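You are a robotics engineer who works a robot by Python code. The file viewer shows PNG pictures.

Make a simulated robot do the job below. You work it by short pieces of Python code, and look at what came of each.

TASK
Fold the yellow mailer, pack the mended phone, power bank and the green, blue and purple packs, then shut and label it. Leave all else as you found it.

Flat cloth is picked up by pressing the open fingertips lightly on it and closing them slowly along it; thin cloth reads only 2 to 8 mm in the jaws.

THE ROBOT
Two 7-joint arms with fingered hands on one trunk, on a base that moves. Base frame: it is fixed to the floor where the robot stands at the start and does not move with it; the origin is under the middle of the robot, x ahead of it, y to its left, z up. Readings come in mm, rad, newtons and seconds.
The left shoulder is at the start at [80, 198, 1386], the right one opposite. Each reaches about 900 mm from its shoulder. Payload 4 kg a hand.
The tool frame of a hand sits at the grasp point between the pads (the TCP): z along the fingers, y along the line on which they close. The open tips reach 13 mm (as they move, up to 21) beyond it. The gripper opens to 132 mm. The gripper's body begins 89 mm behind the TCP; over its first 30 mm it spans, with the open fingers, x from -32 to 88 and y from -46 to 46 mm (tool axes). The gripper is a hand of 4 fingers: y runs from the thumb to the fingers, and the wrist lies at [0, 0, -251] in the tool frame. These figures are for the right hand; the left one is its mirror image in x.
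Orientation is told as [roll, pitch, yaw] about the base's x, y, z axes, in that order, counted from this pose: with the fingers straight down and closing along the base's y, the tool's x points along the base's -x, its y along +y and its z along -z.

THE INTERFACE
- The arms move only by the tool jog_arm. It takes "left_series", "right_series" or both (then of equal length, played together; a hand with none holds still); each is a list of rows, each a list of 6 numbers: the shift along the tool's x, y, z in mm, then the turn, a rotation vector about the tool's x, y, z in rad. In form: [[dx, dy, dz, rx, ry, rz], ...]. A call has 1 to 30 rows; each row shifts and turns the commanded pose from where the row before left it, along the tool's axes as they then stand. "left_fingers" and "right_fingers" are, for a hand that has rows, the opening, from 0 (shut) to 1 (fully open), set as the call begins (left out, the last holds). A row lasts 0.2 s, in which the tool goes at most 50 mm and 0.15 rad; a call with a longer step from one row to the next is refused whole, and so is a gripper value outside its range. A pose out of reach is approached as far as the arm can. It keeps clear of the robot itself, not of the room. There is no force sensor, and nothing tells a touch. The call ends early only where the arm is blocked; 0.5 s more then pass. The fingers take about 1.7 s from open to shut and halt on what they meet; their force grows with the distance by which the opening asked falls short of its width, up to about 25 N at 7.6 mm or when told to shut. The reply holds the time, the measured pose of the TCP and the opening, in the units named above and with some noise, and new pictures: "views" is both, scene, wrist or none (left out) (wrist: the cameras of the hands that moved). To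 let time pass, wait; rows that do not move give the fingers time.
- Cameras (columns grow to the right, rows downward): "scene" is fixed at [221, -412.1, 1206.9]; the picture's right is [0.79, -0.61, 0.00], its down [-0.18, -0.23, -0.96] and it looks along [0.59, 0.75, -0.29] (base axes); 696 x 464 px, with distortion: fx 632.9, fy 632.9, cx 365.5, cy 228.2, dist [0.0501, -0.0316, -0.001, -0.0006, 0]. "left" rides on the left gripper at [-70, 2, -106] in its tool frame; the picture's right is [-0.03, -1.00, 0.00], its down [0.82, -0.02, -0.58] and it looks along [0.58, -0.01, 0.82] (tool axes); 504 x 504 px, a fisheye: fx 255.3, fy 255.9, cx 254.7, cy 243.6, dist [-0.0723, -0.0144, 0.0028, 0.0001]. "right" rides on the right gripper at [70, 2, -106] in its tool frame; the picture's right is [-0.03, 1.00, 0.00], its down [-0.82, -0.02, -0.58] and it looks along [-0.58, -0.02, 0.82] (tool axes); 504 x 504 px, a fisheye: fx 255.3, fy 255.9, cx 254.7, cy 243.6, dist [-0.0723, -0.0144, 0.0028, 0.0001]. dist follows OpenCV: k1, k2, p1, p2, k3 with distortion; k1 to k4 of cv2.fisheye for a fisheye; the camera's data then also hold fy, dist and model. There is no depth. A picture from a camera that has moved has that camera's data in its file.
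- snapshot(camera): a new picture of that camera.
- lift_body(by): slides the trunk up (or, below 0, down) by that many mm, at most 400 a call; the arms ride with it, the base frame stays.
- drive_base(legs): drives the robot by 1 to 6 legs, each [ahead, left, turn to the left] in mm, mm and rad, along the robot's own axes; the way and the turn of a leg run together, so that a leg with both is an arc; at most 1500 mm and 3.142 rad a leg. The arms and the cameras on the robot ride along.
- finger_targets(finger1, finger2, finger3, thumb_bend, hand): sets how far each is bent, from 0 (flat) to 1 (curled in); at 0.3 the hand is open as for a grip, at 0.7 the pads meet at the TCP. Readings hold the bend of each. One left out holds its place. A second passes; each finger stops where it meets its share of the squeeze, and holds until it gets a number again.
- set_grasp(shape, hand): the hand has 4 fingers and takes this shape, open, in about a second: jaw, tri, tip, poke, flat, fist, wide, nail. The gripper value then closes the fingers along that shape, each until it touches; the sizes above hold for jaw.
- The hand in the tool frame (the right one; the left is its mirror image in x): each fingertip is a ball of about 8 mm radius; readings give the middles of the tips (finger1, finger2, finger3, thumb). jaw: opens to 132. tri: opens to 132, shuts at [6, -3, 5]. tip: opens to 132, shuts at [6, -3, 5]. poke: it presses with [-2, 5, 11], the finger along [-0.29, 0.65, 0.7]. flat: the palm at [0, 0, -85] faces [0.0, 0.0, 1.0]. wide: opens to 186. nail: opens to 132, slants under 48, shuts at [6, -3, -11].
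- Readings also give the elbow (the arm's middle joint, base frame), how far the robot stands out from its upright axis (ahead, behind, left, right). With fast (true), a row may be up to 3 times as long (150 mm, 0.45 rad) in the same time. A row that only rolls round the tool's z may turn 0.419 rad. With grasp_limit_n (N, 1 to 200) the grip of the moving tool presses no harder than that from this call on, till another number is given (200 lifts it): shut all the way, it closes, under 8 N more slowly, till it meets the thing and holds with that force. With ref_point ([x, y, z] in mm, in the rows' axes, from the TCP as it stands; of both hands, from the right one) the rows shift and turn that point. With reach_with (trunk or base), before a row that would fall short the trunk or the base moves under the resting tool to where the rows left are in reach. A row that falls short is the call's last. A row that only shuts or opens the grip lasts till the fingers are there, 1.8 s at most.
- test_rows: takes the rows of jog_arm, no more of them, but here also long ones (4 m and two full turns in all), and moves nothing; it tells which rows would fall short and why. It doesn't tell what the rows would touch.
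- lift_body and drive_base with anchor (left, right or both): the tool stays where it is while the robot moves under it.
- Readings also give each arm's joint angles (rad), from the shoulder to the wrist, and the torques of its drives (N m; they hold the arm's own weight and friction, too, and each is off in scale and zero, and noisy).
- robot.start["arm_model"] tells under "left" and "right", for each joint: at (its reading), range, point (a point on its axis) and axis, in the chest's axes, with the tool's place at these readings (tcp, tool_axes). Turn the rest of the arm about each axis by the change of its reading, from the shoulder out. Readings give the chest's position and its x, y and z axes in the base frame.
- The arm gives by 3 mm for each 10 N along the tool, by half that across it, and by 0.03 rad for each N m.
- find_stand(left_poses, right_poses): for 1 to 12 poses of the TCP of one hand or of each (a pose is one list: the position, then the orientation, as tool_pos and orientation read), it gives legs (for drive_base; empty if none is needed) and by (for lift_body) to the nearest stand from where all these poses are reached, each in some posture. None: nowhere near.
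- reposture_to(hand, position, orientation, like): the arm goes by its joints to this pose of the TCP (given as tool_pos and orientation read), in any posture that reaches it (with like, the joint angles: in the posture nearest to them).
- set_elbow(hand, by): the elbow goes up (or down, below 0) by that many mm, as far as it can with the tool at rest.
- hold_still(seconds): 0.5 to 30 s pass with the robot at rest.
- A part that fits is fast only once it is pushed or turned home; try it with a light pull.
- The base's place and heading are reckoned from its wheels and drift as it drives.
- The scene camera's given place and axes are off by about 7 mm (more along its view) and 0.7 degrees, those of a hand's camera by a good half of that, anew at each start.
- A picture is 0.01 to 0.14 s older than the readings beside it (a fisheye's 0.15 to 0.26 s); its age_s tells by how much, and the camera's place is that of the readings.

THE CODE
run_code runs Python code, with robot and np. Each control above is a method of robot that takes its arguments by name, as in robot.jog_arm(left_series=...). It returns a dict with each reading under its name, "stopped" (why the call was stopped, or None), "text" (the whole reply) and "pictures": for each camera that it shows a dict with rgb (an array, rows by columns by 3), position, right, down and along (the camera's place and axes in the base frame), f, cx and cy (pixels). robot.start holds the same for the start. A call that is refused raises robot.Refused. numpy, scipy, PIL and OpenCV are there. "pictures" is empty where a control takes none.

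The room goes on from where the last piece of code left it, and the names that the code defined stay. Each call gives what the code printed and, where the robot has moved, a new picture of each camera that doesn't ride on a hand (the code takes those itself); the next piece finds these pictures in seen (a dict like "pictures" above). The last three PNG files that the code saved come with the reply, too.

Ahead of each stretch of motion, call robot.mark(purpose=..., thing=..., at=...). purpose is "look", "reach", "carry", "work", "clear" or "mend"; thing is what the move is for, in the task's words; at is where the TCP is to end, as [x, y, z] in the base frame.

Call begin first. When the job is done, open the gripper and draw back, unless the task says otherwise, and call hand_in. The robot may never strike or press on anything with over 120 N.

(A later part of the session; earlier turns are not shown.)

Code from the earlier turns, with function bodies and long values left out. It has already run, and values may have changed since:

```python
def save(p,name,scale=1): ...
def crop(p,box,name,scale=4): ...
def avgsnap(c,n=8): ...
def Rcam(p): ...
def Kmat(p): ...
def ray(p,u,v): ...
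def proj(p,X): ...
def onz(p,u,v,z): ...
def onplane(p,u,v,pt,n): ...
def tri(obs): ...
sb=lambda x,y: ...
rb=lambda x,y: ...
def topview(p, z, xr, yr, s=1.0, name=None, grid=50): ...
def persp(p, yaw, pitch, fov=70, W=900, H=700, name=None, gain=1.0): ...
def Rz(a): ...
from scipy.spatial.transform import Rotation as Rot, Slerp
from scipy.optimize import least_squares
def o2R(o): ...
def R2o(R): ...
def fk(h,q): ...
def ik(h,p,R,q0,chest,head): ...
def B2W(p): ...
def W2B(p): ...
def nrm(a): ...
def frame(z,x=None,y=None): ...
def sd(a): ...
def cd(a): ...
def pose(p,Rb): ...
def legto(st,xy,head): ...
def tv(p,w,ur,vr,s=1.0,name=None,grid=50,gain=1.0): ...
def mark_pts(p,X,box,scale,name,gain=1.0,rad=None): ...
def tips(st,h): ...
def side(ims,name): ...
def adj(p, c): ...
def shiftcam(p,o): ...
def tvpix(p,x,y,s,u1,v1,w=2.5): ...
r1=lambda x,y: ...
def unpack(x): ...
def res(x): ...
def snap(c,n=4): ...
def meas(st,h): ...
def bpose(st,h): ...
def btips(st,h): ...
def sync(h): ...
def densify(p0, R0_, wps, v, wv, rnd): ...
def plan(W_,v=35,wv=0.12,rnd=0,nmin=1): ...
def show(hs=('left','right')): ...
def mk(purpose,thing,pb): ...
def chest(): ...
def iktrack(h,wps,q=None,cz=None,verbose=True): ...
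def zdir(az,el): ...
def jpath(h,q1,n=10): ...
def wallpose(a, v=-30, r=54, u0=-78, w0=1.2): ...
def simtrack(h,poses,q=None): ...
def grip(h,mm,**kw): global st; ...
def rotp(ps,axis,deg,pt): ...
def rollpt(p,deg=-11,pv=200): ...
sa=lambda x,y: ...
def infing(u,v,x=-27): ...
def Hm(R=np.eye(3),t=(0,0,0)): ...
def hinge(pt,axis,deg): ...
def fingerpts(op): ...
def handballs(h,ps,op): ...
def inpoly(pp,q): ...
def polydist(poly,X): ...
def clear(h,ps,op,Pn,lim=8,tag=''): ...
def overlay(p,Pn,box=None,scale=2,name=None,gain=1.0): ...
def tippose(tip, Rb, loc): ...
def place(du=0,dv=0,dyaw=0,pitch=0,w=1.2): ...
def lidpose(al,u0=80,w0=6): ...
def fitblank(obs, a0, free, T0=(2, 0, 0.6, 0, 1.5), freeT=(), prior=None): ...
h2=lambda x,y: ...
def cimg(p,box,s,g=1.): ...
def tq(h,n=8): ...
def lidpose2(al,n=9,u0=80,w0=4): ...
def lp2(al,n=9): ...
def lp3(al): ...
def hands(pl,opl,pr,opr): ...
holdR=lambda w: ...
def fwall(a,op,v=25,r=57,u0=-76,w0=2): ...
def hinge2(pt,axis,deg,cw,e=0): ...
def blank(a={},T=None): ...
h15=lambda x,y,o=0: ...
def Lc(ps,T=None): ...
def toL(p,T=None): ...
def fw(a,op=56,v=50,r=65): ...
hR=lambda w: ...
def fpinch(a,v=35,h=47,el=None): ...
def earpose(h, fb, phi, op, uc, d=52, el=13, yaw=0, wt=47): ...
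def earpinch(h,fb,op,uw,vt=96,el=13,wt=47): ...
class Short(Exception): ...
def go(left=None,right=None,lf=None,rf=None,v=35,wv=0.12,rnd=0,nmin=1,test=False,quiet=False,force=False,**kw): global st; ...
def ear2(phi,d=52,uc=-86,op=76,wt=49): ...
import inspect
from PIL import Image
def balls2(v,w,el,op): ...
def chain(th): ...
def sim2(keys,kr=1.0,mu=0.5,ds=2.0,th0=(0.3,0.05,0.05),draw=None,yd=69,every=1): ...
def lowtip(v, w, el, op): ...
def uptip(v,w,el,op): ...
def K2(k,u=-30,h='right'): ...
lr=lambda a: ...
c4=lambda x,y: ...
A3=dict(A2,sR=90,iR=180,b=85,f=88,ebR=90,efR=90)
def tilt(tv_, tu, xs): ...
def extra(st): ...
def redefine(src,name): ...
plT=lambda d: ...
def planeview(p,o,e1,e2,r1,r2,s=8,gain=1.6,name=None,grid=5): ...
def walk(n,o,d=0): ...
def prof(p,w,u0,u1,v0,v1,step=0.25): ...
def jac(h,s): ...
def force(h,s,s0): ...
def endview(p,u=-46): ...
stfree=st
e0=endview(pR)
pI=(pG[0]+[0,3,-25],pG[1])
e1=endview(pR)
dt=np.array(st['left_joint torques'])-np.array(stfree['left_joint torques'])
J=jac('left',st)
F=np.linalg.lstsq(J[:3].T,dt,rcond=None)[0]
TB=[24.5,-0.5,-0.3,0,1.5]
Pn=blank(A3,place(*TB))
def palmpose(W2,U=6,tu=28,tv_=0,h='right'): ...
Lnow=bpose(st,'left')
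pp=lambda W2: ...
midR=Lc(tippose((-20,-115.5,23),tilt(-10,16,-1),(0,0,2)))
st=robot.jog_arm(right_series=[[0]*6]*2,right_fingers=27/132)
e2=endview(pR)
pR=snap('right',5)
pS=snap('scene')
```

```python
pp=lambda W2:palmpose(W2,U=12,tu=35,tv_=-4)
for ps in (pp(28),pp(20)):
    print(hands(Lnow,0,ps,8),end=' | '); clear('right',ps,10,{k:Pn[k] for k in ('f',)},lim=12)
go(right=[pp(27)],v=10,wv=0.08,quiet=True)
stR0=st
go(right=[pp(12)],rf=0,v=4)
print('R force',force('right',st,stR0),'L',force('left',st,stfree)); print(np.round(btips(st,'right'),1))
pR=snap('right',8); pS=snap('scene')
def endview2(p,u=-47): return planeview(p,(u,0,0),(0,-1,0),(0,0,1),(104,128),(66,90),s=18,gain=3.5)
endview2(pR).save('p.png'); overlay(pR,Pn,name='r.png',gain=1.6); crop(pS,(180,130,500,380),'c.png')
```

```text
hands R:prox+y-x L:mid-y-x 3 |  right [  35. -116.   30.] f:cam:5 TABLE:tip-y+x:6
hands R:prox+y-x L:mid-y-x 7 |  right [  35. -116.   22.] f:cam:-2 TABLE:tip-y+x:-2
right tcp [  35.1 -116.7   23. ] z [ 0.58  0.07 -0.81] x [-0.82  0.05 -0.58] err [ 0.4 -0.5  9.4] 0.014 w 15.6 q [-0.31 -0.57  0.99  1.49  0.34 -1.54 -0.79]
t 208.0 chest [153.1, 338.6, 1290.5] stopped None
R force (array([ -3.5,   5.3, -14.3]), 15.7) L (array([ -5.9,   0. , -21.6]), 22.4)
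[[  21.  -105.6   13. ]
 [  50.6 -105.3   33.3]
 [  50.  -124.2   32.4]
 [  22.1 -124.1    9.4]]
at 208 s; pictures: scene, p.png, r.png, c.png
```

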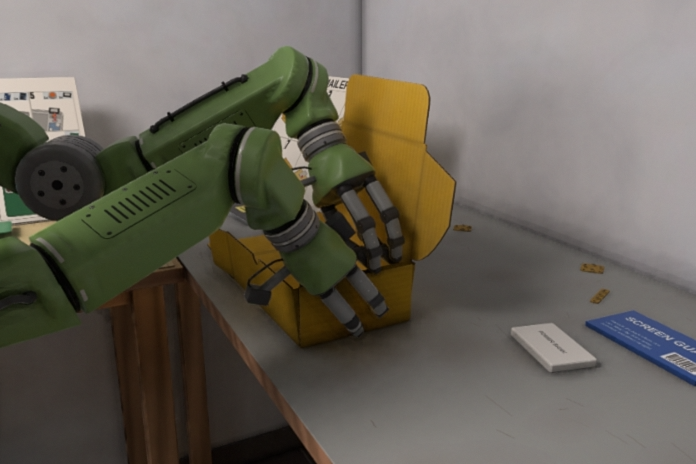

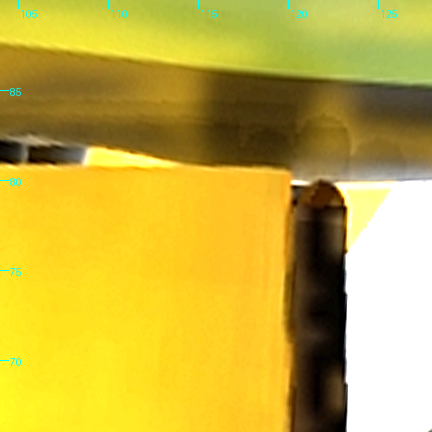

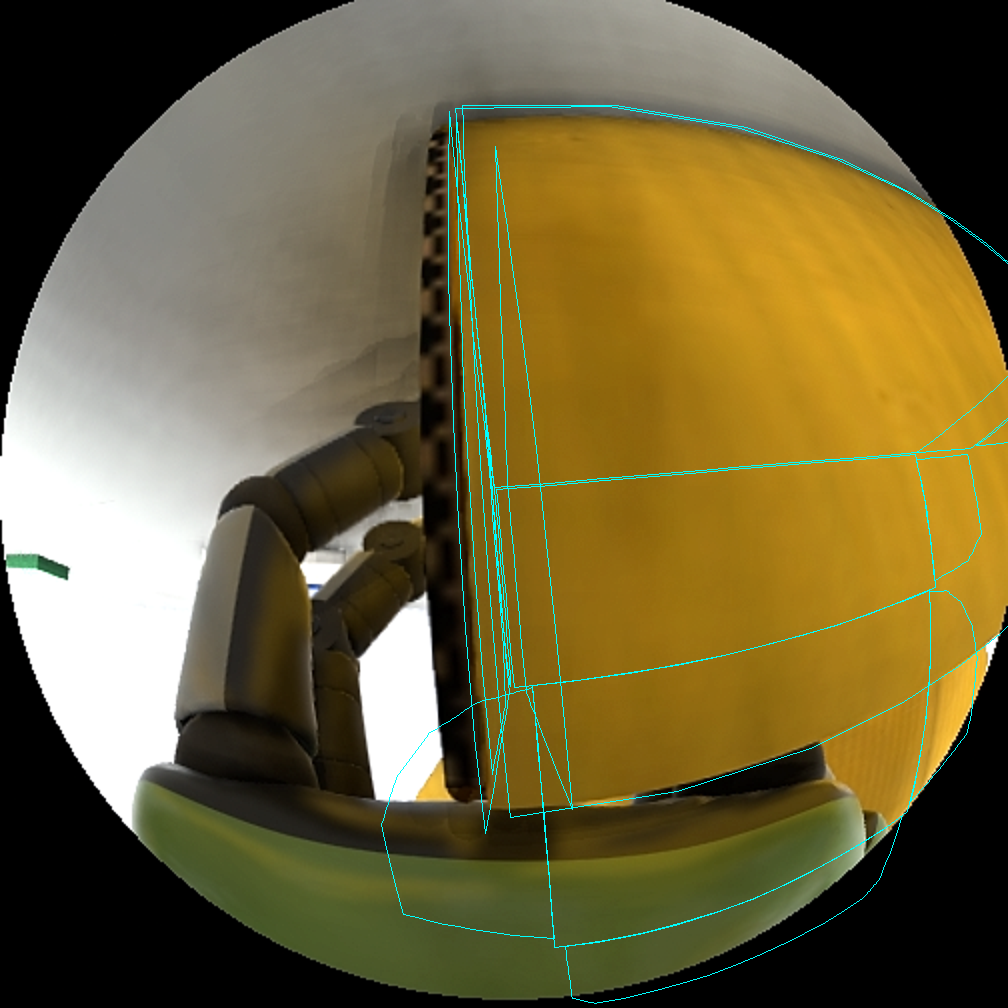

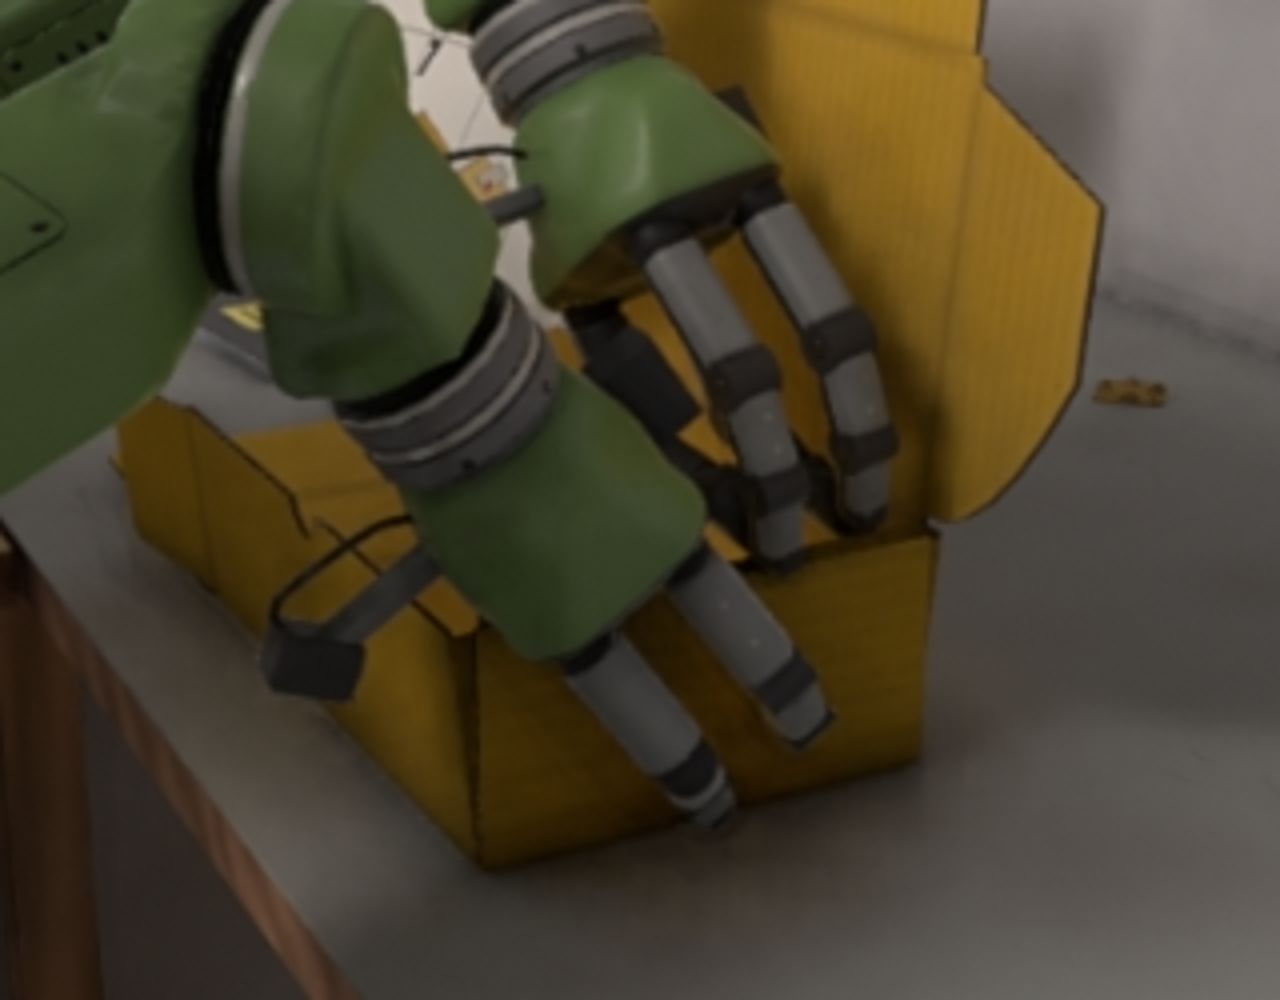

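```python
pz=rotp(pp(12),(0,-1,0),1.5,np.array([-45,-116,70.])); pz=(pz[0]-[0,0,21],pz[1]); print(np.round(pz[0],1),np.round(pz[1][:,2],2))
src=inspect.getsource(go).replace("force=False,**kw","force=False,tol=18,**kw").replace(">18]",">tol]"); redefine(src,'go')
go(right=[pz],v=5,tol=45)
print('R force',force('right',st,stR0),'L',force('left',st,stfree)); print(np.round(btips(st,'right'),1)); print(np.round(btips(st,'left'),1))
print(st['right_gripper_width'],st['right_bend'])
pR=snap('right',8); pS=snap('scene')
endview2(pR).save('p.png'); overlay(pR,Pn,name='r.png',gain=1.6); crop(pS,(180,130,500,380),'c.png')
```

```text
[  36.2 -116.2   -5.3] [ 0.59  0.05 -0.8 ]
right tcp [  35.2 -116.4   22.5] z [ 0.6   0.06 -0.8 ] x [-0.8   0.05 -0.6 ] err [-1.  -0.2 27.8] 0.012 w 17.2 q [-0.31 -0.57  0.97  1.49  0.3  -1.5  -0.8 ]
t 209.2 chest [148.9, 340.2, 1290.9] stopped None
R force (array([  5.5,   8.2, -43.2]), 44.3) L (array([ -9.7,  -2.6, -21. ]), 23.3)
[[  20.9 -105.4   13. ]
 [  50.4 -104.9   33.2]
 [  49.8 -123.8   32.4]
 [  23.1 -124.5   10.3]]
[[  47.5 -117.5   87.4]
 [  82.7 -108.3   93.2]
 [  82.6  -99.8   86.4]
 [  47.7 -109.3   90.1]]
17.2 [0.71, 0.69, 0.72, 0.67]
at 209 s; pictures: scene, p.png, r.png, c.png
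```

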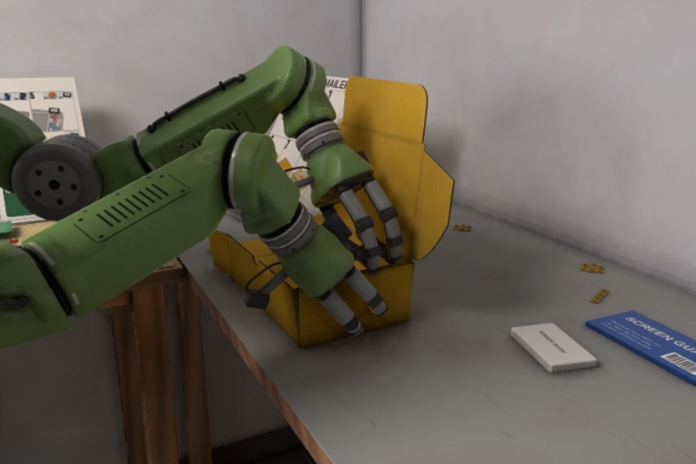

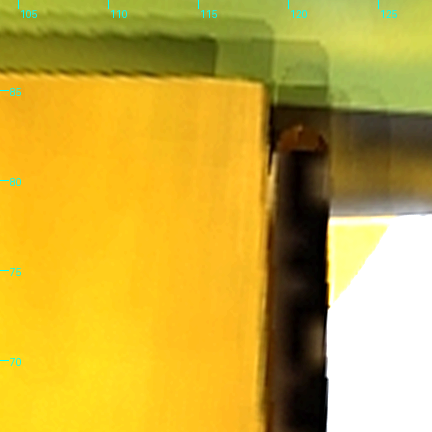

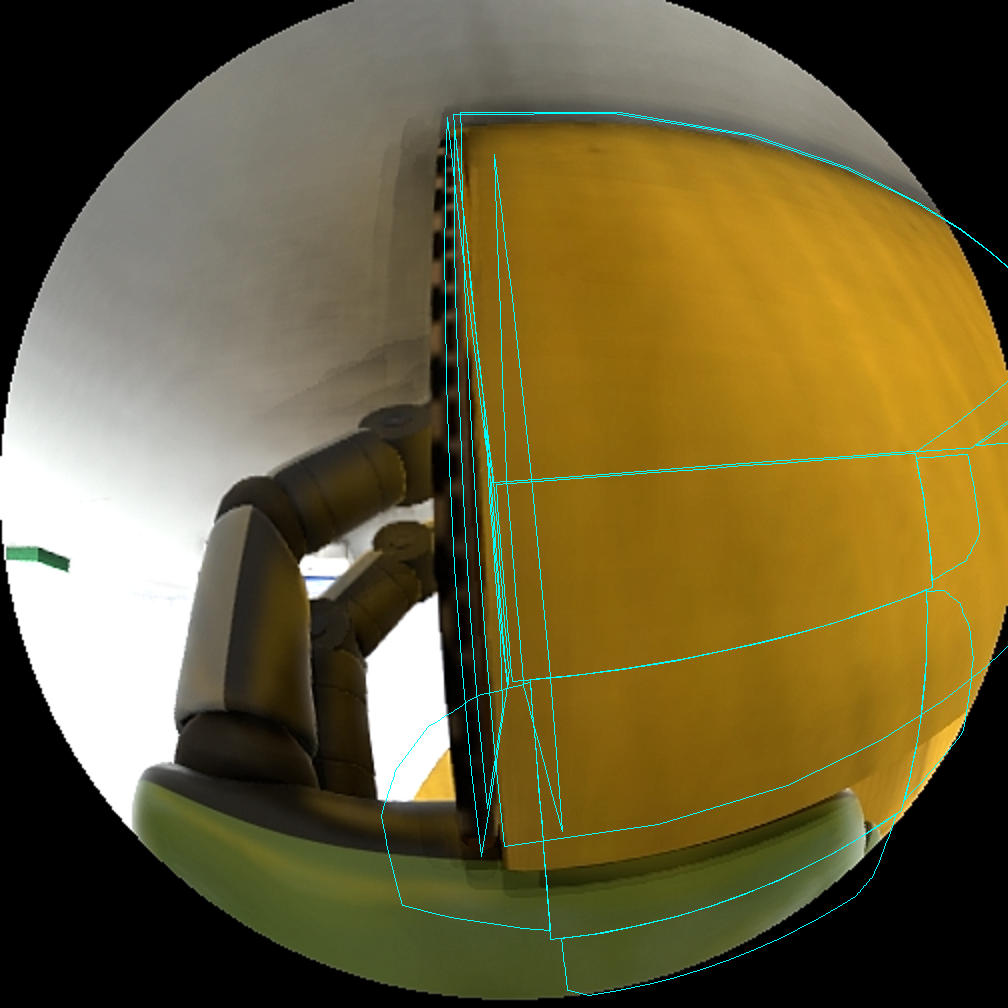

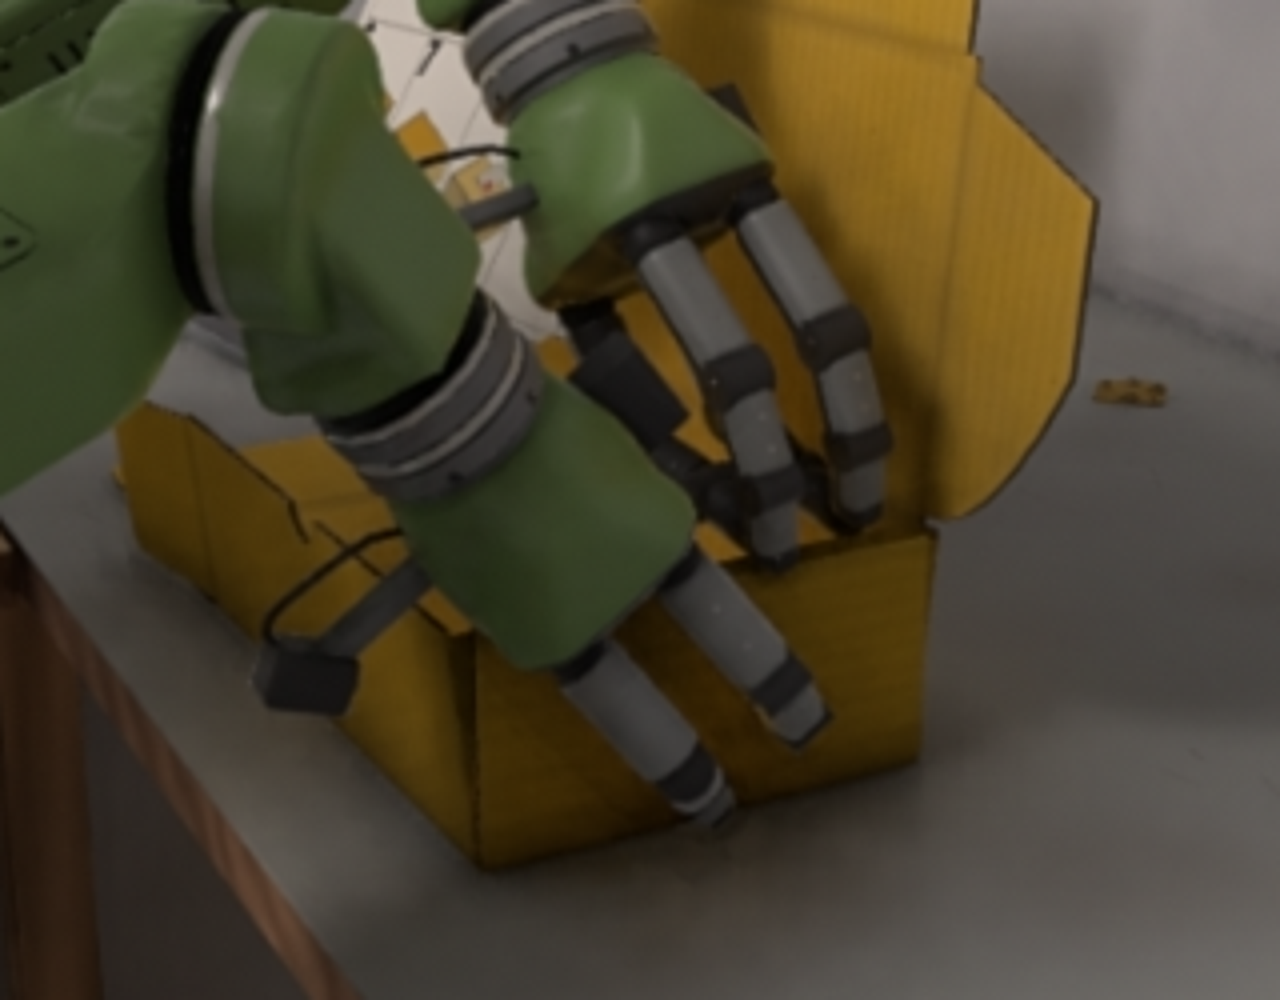

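```python
def wrench(h,s,s0):
    dt=np.array(s[h+'_joint torques'])-np.array(s0[h+'_joint torques']); J=jac(h,s); out=[]
    for d in (30,0,-30,-60,-80,-100):
        r=np.array([d,0,-d*0.7])/1000; Jp=J[:3]+np.cross(J[3:].T,r).T
        F=np.linalg.lstsq(Jp.T,dt,rcond=None)[0]; out.append((d,F.round(),round(float(np.linalg.norm(Jp.T@F-dt)),2)))
    print(dt.round(2)); [print(o) for o in out]
wrench('right',st,stR0)
pL=snap('left',8); Image.fromarray(np.clip(pL['rgb']*1.8,0,255).astype(np.uint8)).resize((1008,1008),Image.BICUBIC).save('l.png')
```

```text
[ -2.95 -16.49 -22.31 -17.54   2.74  -2.01   0.2 ]
(30, array([  7.,   8., -42.]), 1.72)
(0, array([  5.,   8., -43.]), 1.32)
(-30, array([  4.,   9., -45.]), 1.02)
(-60, array([  3.,   9., -47.]), 1.06)
(-80, array([  2.,  10., -49.]), 1.35)
(-100, array([  1.,  10., -50.]), 1.78)
at 209 s; pictures: l.png
```

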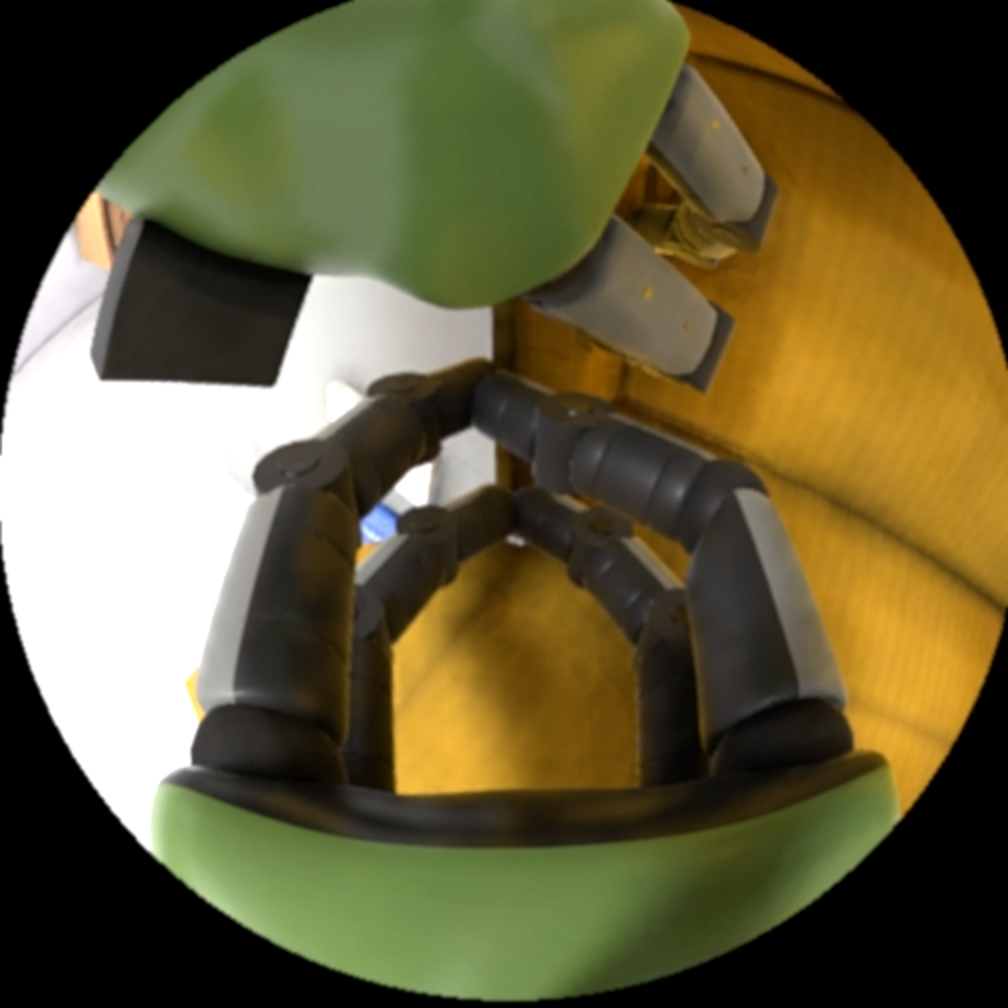

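```python
pz2=rotp(pz,(0,-1,0),2.5,np.array([-46,-116,52.])); pz2=(pz2[0]-[0,0,2],pz2[1])
go(right=[pz2],rf=24,v=2,wv=0.02,nmin=3,tol=45)
wrench('right',st,stR0); print(np.round(btips(st,'right'),1))
pS1=snap('scene')
st=robot.jog_arm(right_series=[[0]*6]*2,right_fingers=0); print(extra(st))
pR=snap('right',8); pS=snap('scene')
endview2(pR).save('p.png'); crop(pS,(180,50,500,380),'c.png',scale=3)
def lidx(p,y=110):
    row=p['rgb'][y-3:y+4].astype(float).mean(0); ye=row[:,0]-row[:,2]; xs=np.arange(400,450); d=ye[xs]; i=np.where(d>d[:8].mean()/2)[0].max(); return round(xs[i]+(d[i]-d[:8].mean()/2)/(d[i]-d[i+1]),2)
print(lidx(pS1),lidx(pS))
```

```text
right tcp [  35.7 -116.7   21.3] z [ 0.62  0.06 -0.78] x [-0.79  0.05 -0.62] err [-3.  -0.5 24.9] 0.017 w 24.5 q [-0.31 -0.57  0.96  1.5   0.29 -1.46 -0.82]
t 210.3 chest [149.2, 340.4, 1290.6] stopped None
[ -2.5  -15.18 -19.57 -15.18   1.98  -1.75   0.2 ]
(30, array([  3.,   6., -35.]), 1.95)
(0, array([  2.,   6., -36.]), 1.54)
(-30, array([  1.,   7., -38.]), 1.12)
(-60, array([ -0.,   7., -40.]), 0.8)
(-80, array([ -1.,   7., -41.]), 0.81)
(-100, array([ -2.,   8., -43.]), 1.07)
[[  20.2 -105.5   12. ]
 [  50.4 -102.4   31.7]
 [  49.6 -127.6   31.4]
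 [  22.4 -126.2    9.8]]
[]
424.86 424.87
at 211 s; pictures: scene, p.png, c.png
```

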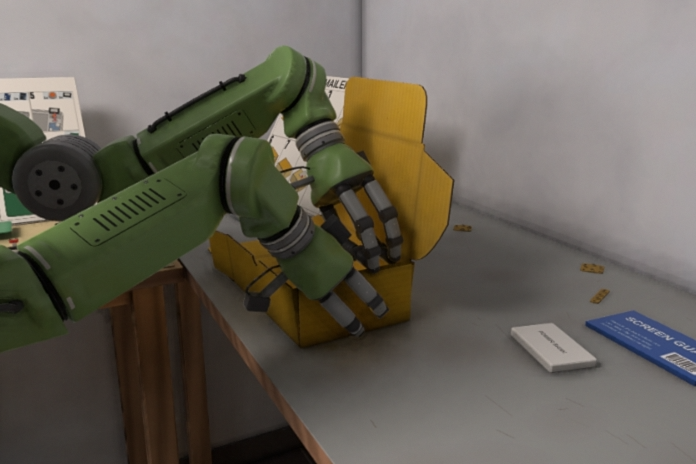

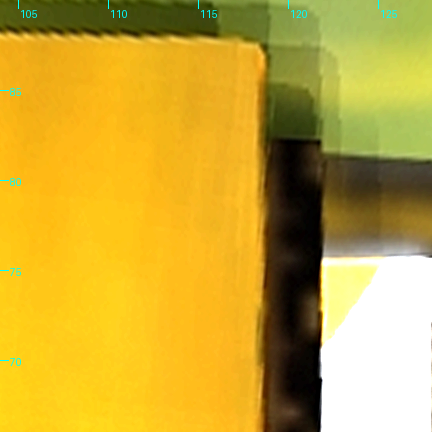

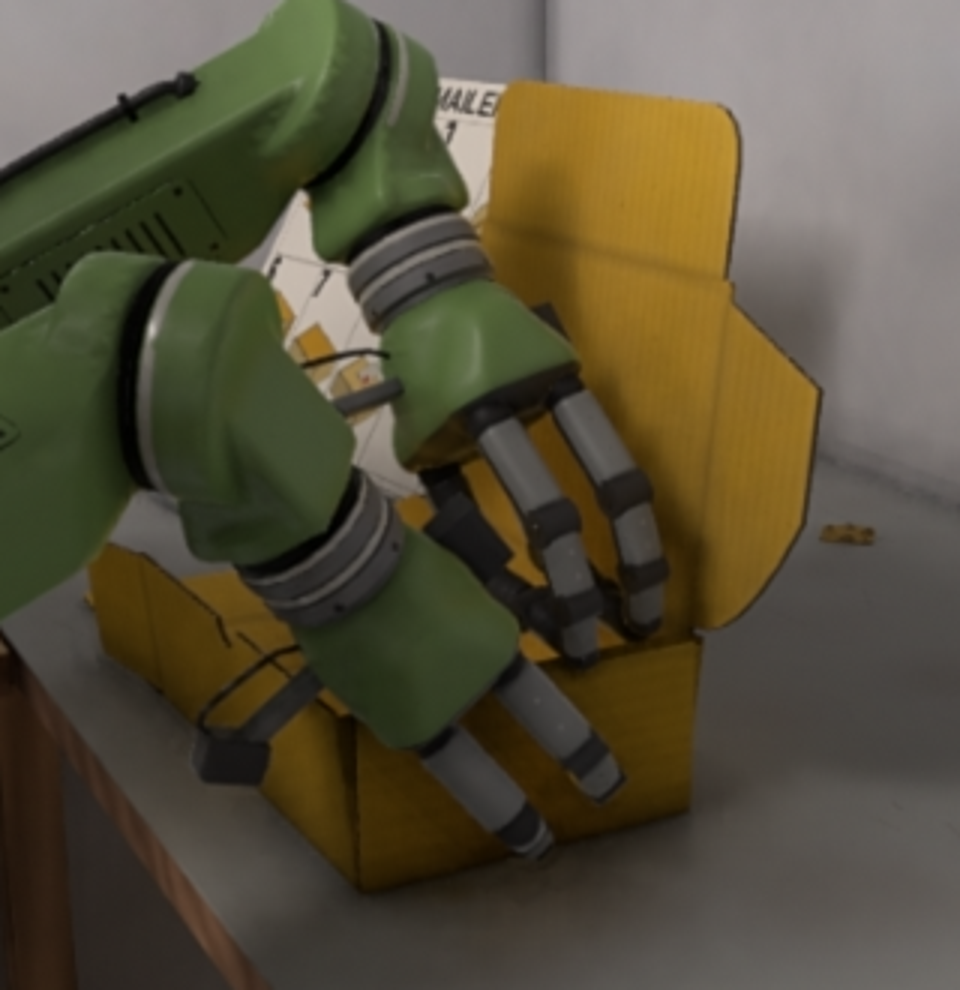

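```python
pz3=Lc(tippose((4,-115.5,38),tilt(-4,26,-1),(0,0,2)))
pJ=(pI[0]+[0,8,40],pI[1])
mk('work','yellow mailer: check that the right tabs hold',pz3[0])
go(right=[(pz2[0]+[-2,0,26],pz2[1])],left=[(pI[0]+[0,0,13],pI[1])],v=8,tol=45,quiet=True)
go(right=[pz3],left=[pJ],rf=32,v=8,wv=0.06)
pR=snap('right',8); pS=snap('scene'); pL=snap('left',4)
endview2(pR).save('p.png'); crop(pS,(180,50,500,380),'c.png',scale=3); overlay(pL,Pn,name='l.png',gain=1.5)
print(lidx(pS)); print(np.round(btips(st,'right'),1))
```

```text
left tcp [ 64.5 -96.2 116.2] z [ 0.22 -0.53 -0.82] x [0.98 0.11 0.18] err [-1.5  0.4  1.2] 0.005 w 0.2 q [-0.31  0.03  0.83  1.27  1.17 -2.09 -0.32]
right tcp [  25.4 -115.1   40.3] z [ 0.43  0.07 -0.9 ] x [-0.9   0.04 -0.43] err [-1.6  1.1  0.5] 0.007 w 29.2 q [-0.29 -0.53  1.13  1.38  0.53 -1.85 -0.69]
t 214.8 chest [157.8, 337.7, 1291.4] stopped None
424.47
[[  11.   -91.7   30.5]
 [  44.   -97.3   46.1]
 [  42.9 -133.9   44.1]
 [  10.4 -132.9   26.6]]
at 215 s; pictures: scene, p.png, c.png, l.png
```

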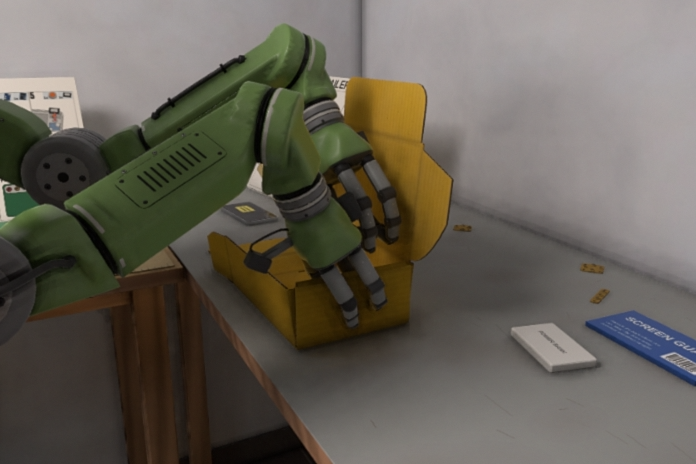

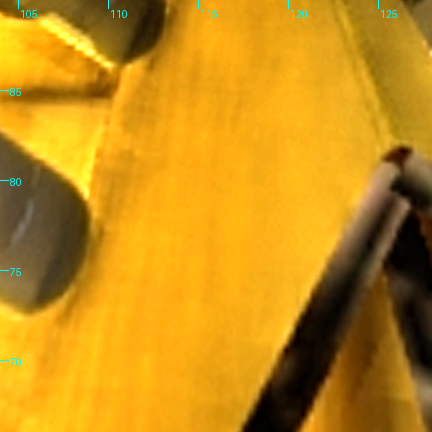

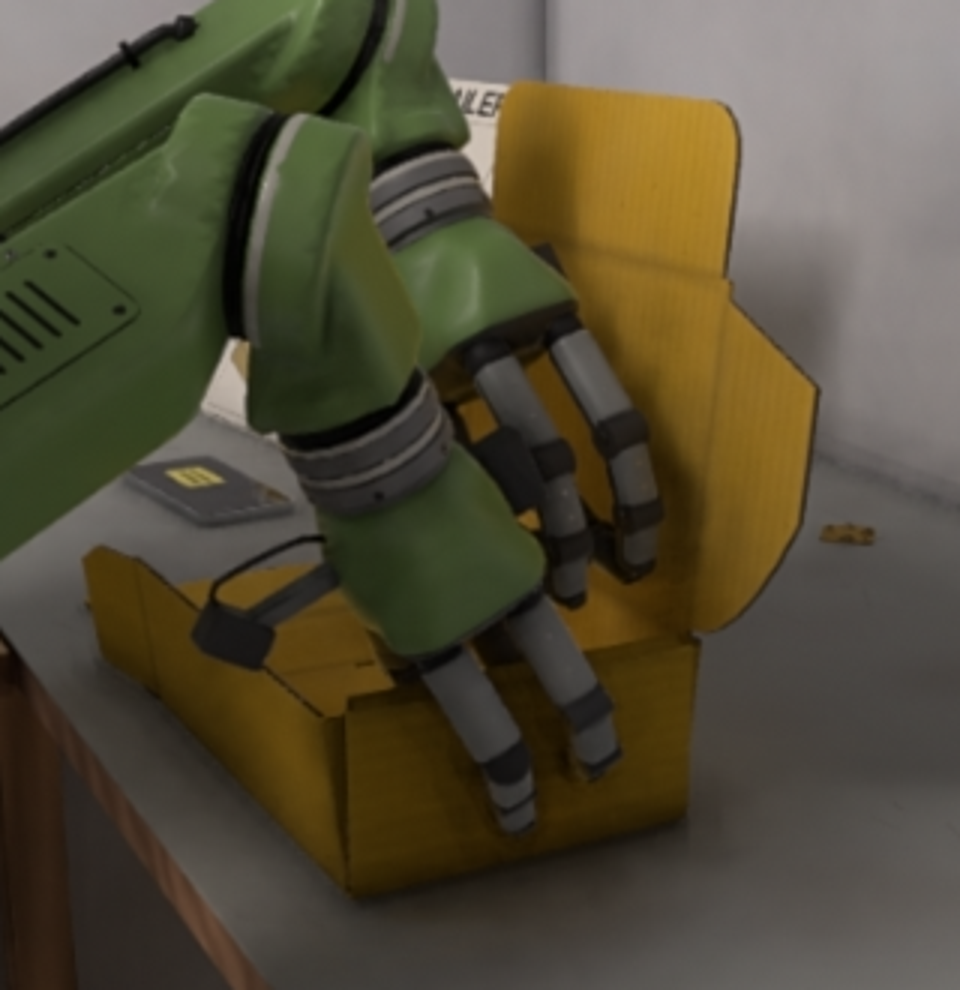

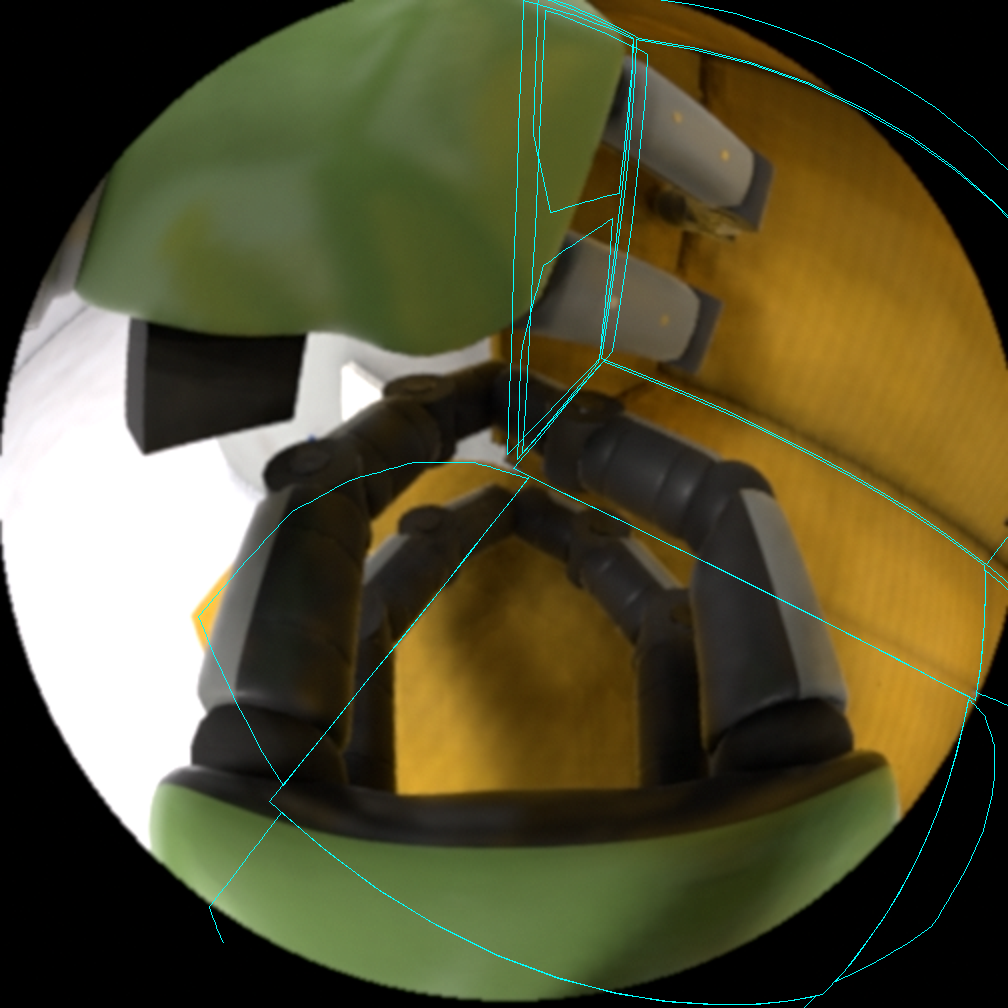

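```python
pR=snap('right',16); print(np.round(W2B(pR['position']),1))
planeview(pR,(-52,0,0),(0,-1,0),(0,0,1),(105,140),(60,92),s=28,gain=2.2,name='p.png')
Image.fromarray(np.clip(pR['rgb']*1.5,0,255).astype(np.uint8)).resize((1008,1008),Image.BICUBIC).save('r.png')
pL=snap('left',12); crop({'rgb':np.clip(pL['rgb']*2.5,0,255).astype(np.uint8)},(230,0,410,240),'d.png',scale=4.5)
```

```text
[ -85.9 -117.5  106.5]
at 215 s; pictures: p.png, r.png, d.png
```

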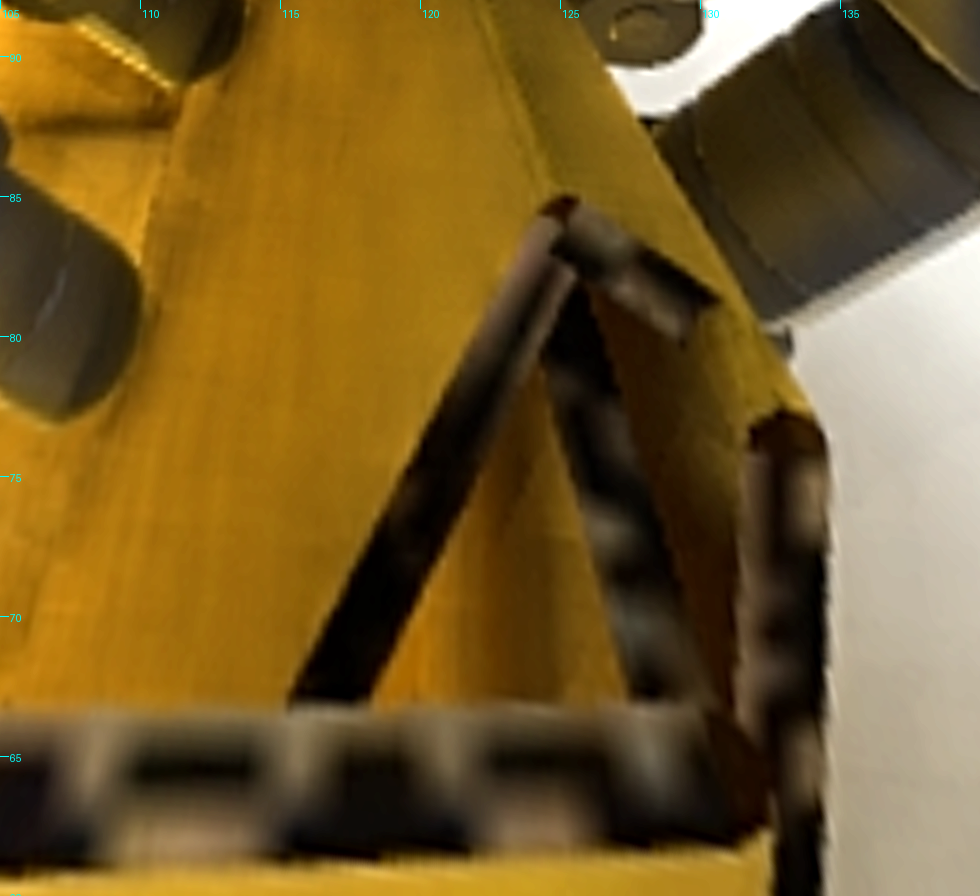

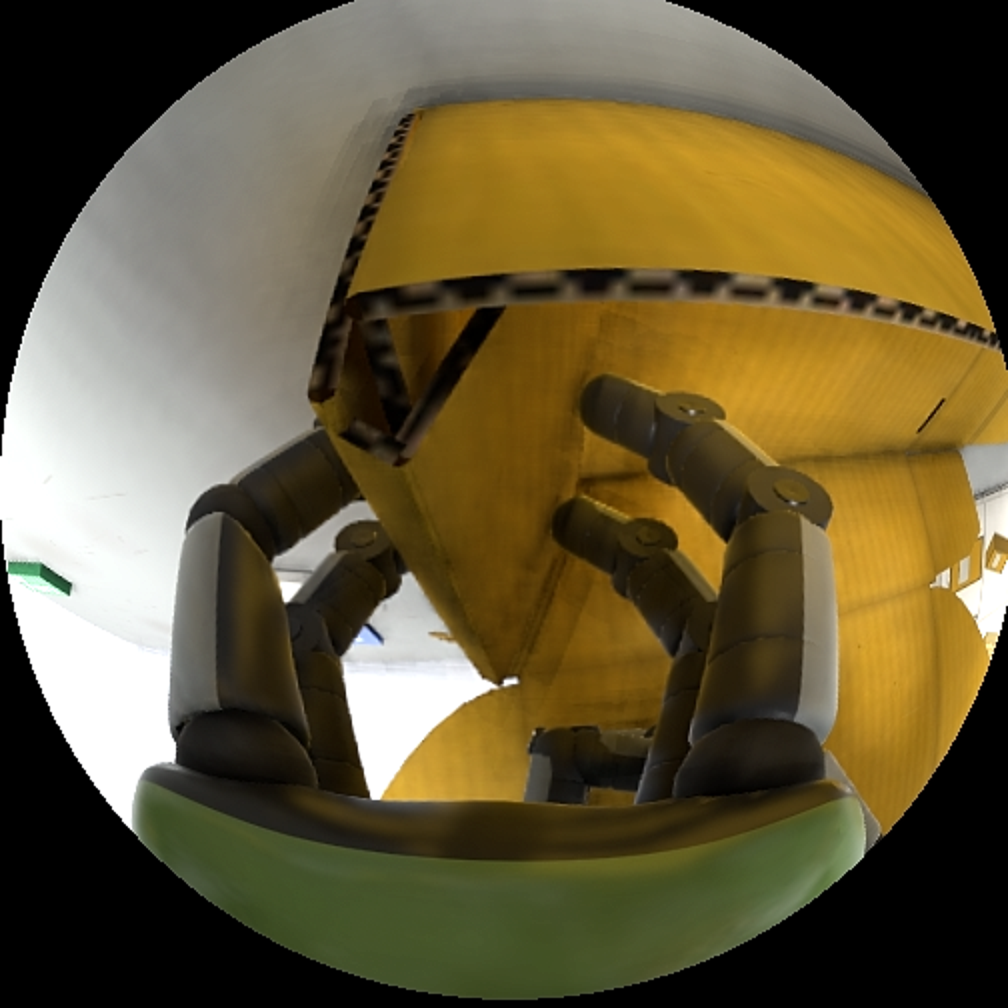

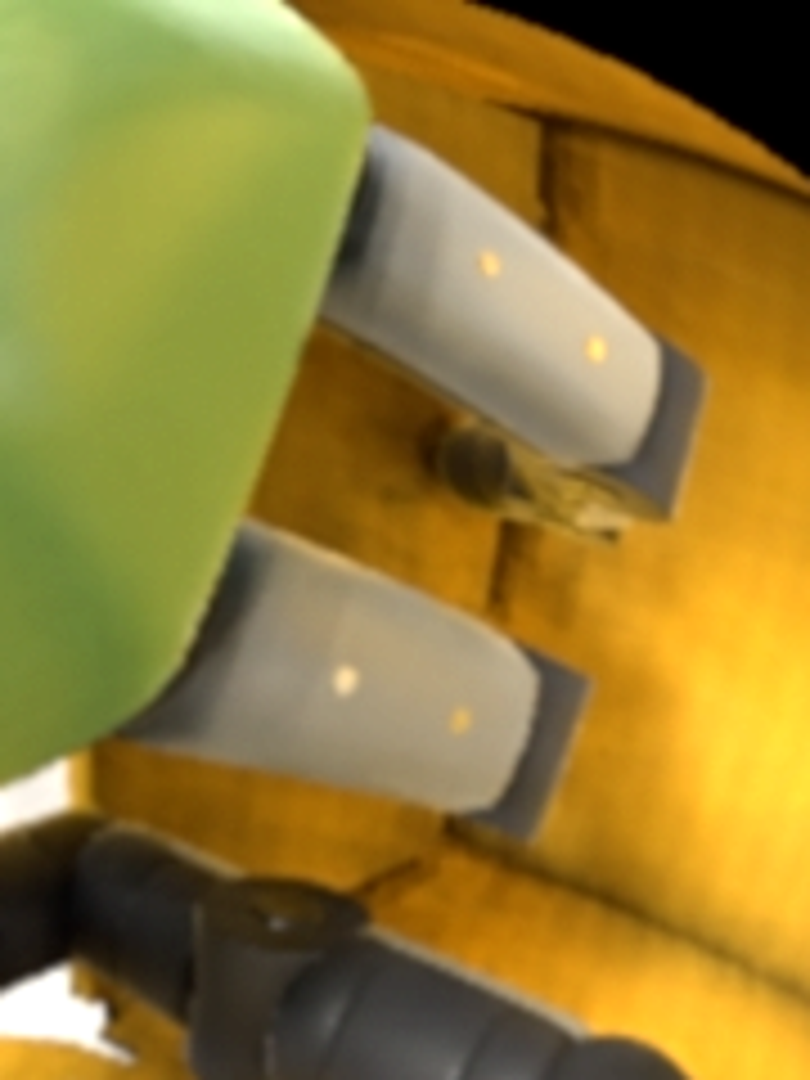

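```python
pS=snap('scene',6)
A4=dict(A3,f=85,b=85,iR=156)
c3=lambda x,y:(180+x/3-.5,50+y/3-.5)
obs=[(pS,'base',0,*c3(350,893)),(pS,'base',1,*c3(688,817)),(pS,'efL',1,*c3(100,655)),(pS,'efL',2,*c3(84,560)),(pS,'efL',4,*c3(137,558)),(pS,'f',3,*c3(328,716)),(pS,'wR',5,*c3(819,388)),(pS,'lid',3,*c3(730,283))]
print({k:np.round(v[:6]).tolist() for k,v in blank(A4,place(*TB)).items() if k in('f','efL','lid')})
a,T=fitblank([o if o[1]!='f' else (o[0],'f',5,*o[3:]) for o in obs],A4,['f','b'],T0=TB,freeT=(0,1,2))
Pn=blank(a,place(*T)); overlay(pS,Pn,box=(180,50,500,380),scale=3,name='s.png',gain=1.3); overlay(pR,Pn,name='r.png',gain=1.3)
```

```text
{'f': [[-55.0, -118.0, 2.0], [-54.0, 118.0, 2.0], [-60.0, 118.0, 78.0], [-61.0, 10.0, 78.0], [-61.0, -10.0, 78.0], [-61.0, -118.0, 78.0]], 'lid': [[109.0, -112.0, 79.0], [111.0, 110.0, 79.0], [123.0, 110.0, 224.0], [122.0, -112.0, 224.0]], 'efL': [[-54.0, 118.0, 5.0], [-54.0, 191.0, 5.0], [-58.0, 191.0, 60.0], [-60.0, 165.0, 73.0], [-60.0, 118.0, 75.0]]}
{'b': 84.0, 'f': 85.9, 'cw': 4.0, 'ebR': 90.0, 'efR': 90.0, 'lid': 0.0, 'sR': 90.0, 'iR': 156.0} [18.9  3.6  2.5  0.   1.5] res [ 0.4  0.6 -3.  -2.9  0.3 -2.2  0.8 -3.2 -2.8  0.8  0.5  0.5  0.7  1.7
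 -0.7  3. ]
at 215 s; pictures: s.png, r.png
```

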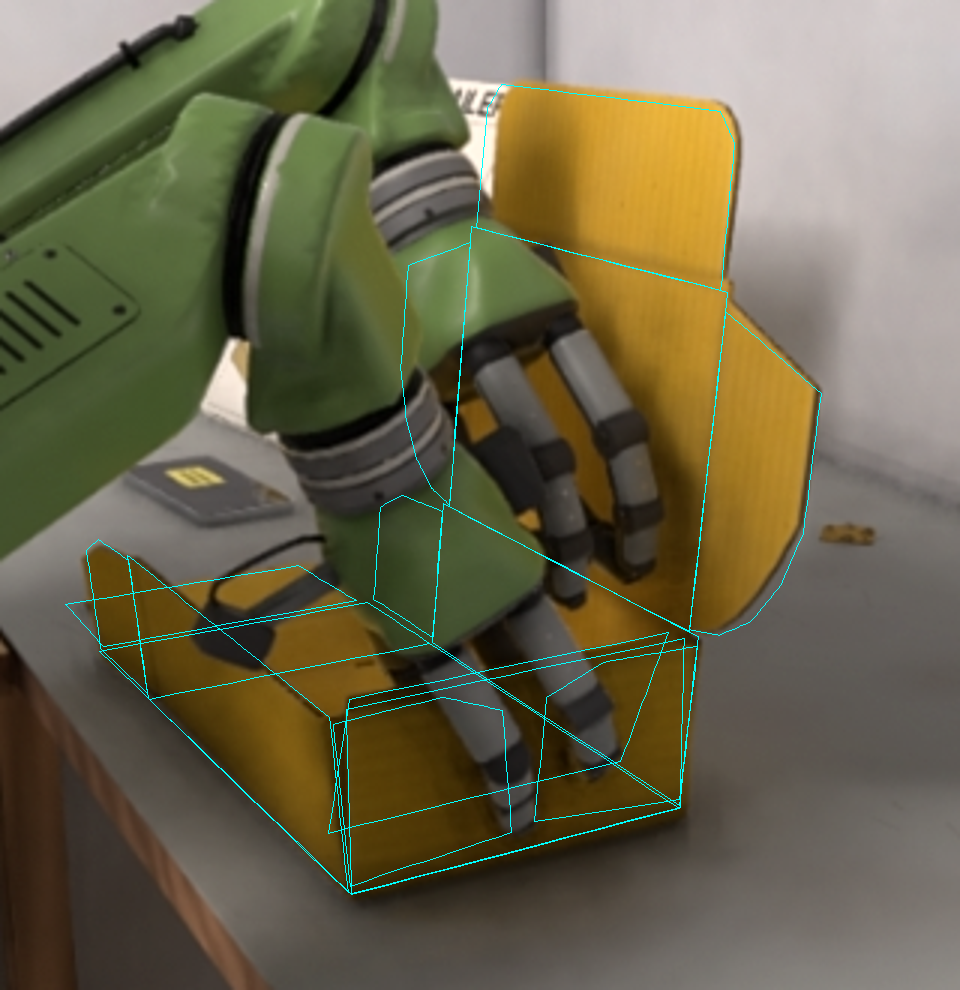

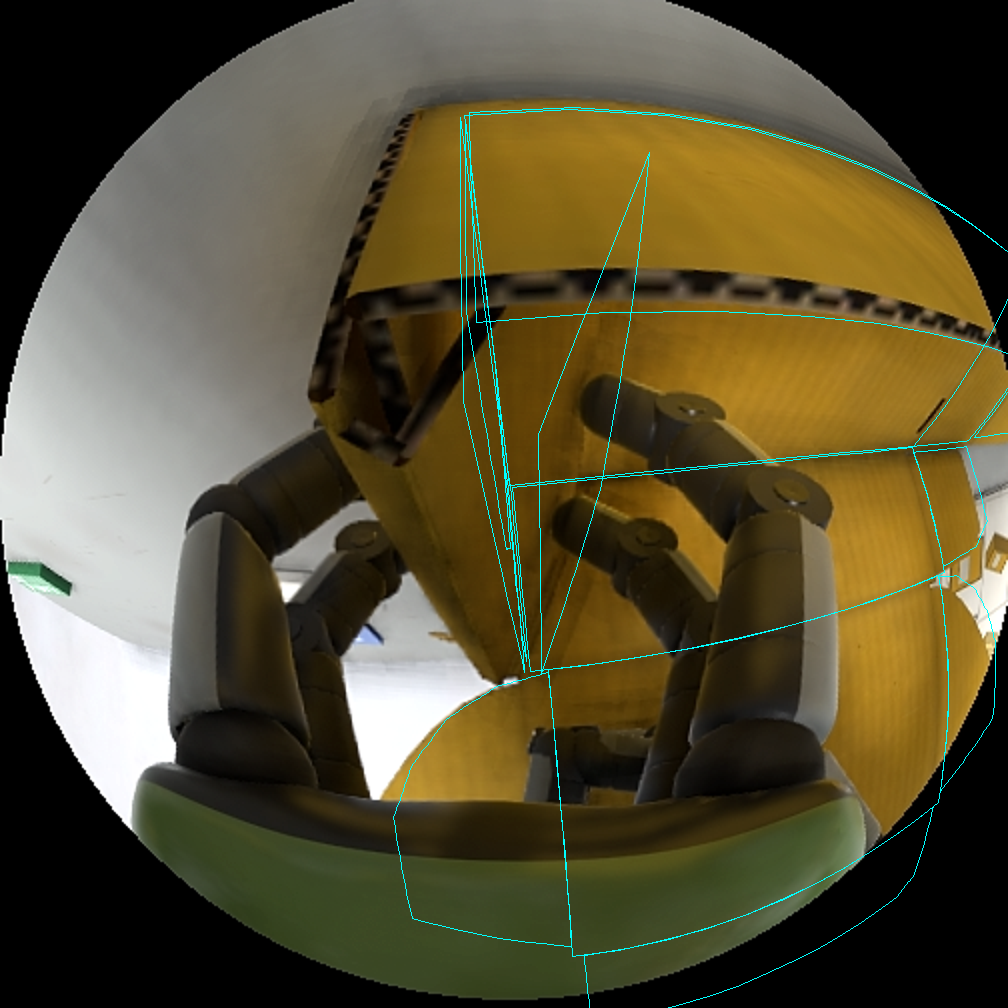

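```python
def place6(T):
    H=np.eye(4); H[:3,:3]=Rz(np.radians(T[2]))@Rot.from_euler('xy',[T[5],T[3]],degrees=True).as_matrix(); H[:3,3]=[T[0],T[1],T[4]]; return H
def fit6(obs,a0,free,T0,freeT=(0,1,2),wp=0.02):
    def un(x):
        a=dict(a0); a.update(zip(free,x[:len(free)])); T=list(T0)
        for i,k in enumerate(freeT): T[k]=x[len(free)+i]
        return a,T
    x0=np.array([a0.get(k,0.) for k in free]+[T0[k] for k in freeT],float)
    def f(x):
        a,T=un(x); Pn=blank(a,place6(T))
        return np.r_[np.concatenate([proj(p,B2W(Pn[k][i]))[0]-[u,v] for p,k,i,u,v in obs]),(x-x0)*wp]
    s=least_squares(f,x0,loss='soft_l1'); a,T=un(s.x)
    print({k:round(float(v),1) for k,v in a.items() if k in free},np.round(T,1),'res',np.round(s.fun[:2*len(obs)],1)); return a,T
obs2=[o if o[1]!='f' else (o[0],'f',5,*o[3:]) for o in obs]+[(pR,'base',0,*h2(422,114)),(pR,'f',5,*h2(352,305)),(pR,'sR',2,*h2(500,681)),(pR,'sR',1,*h2(320,398))]
a,T=fit6(obs2,A4,['f','b'],[20,-10,0,0,1.5,0],freeT=(0,1,2,3,4,5))
Pn=blank(a,place6(T)); overlay(pS,Pn,box=(180,50,500,380),scale=3,name='s.png',gain=1.3); overlay(pR,Pn,name='r.png',gain=1.3); overlay(pL,Pn,name='l.png',gain=1.3)
```

```text
{'b': 84.2, 'f': 85.6} [16.5 -5.7  2.2 -0.7  3.7 -0.3] res [ 0.7  3.  -1.  -2.2  0.9 -0.5  0.6 -1.7 -3.3  2.3 -0.5  2.4  1.1  0.2
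 -0.9  1.3 -1.  -1.8 -0.7  0.4 -0.   1.1 13.8 -0.1]
at 215 s; pictures: s.png, r.png, l.png
```

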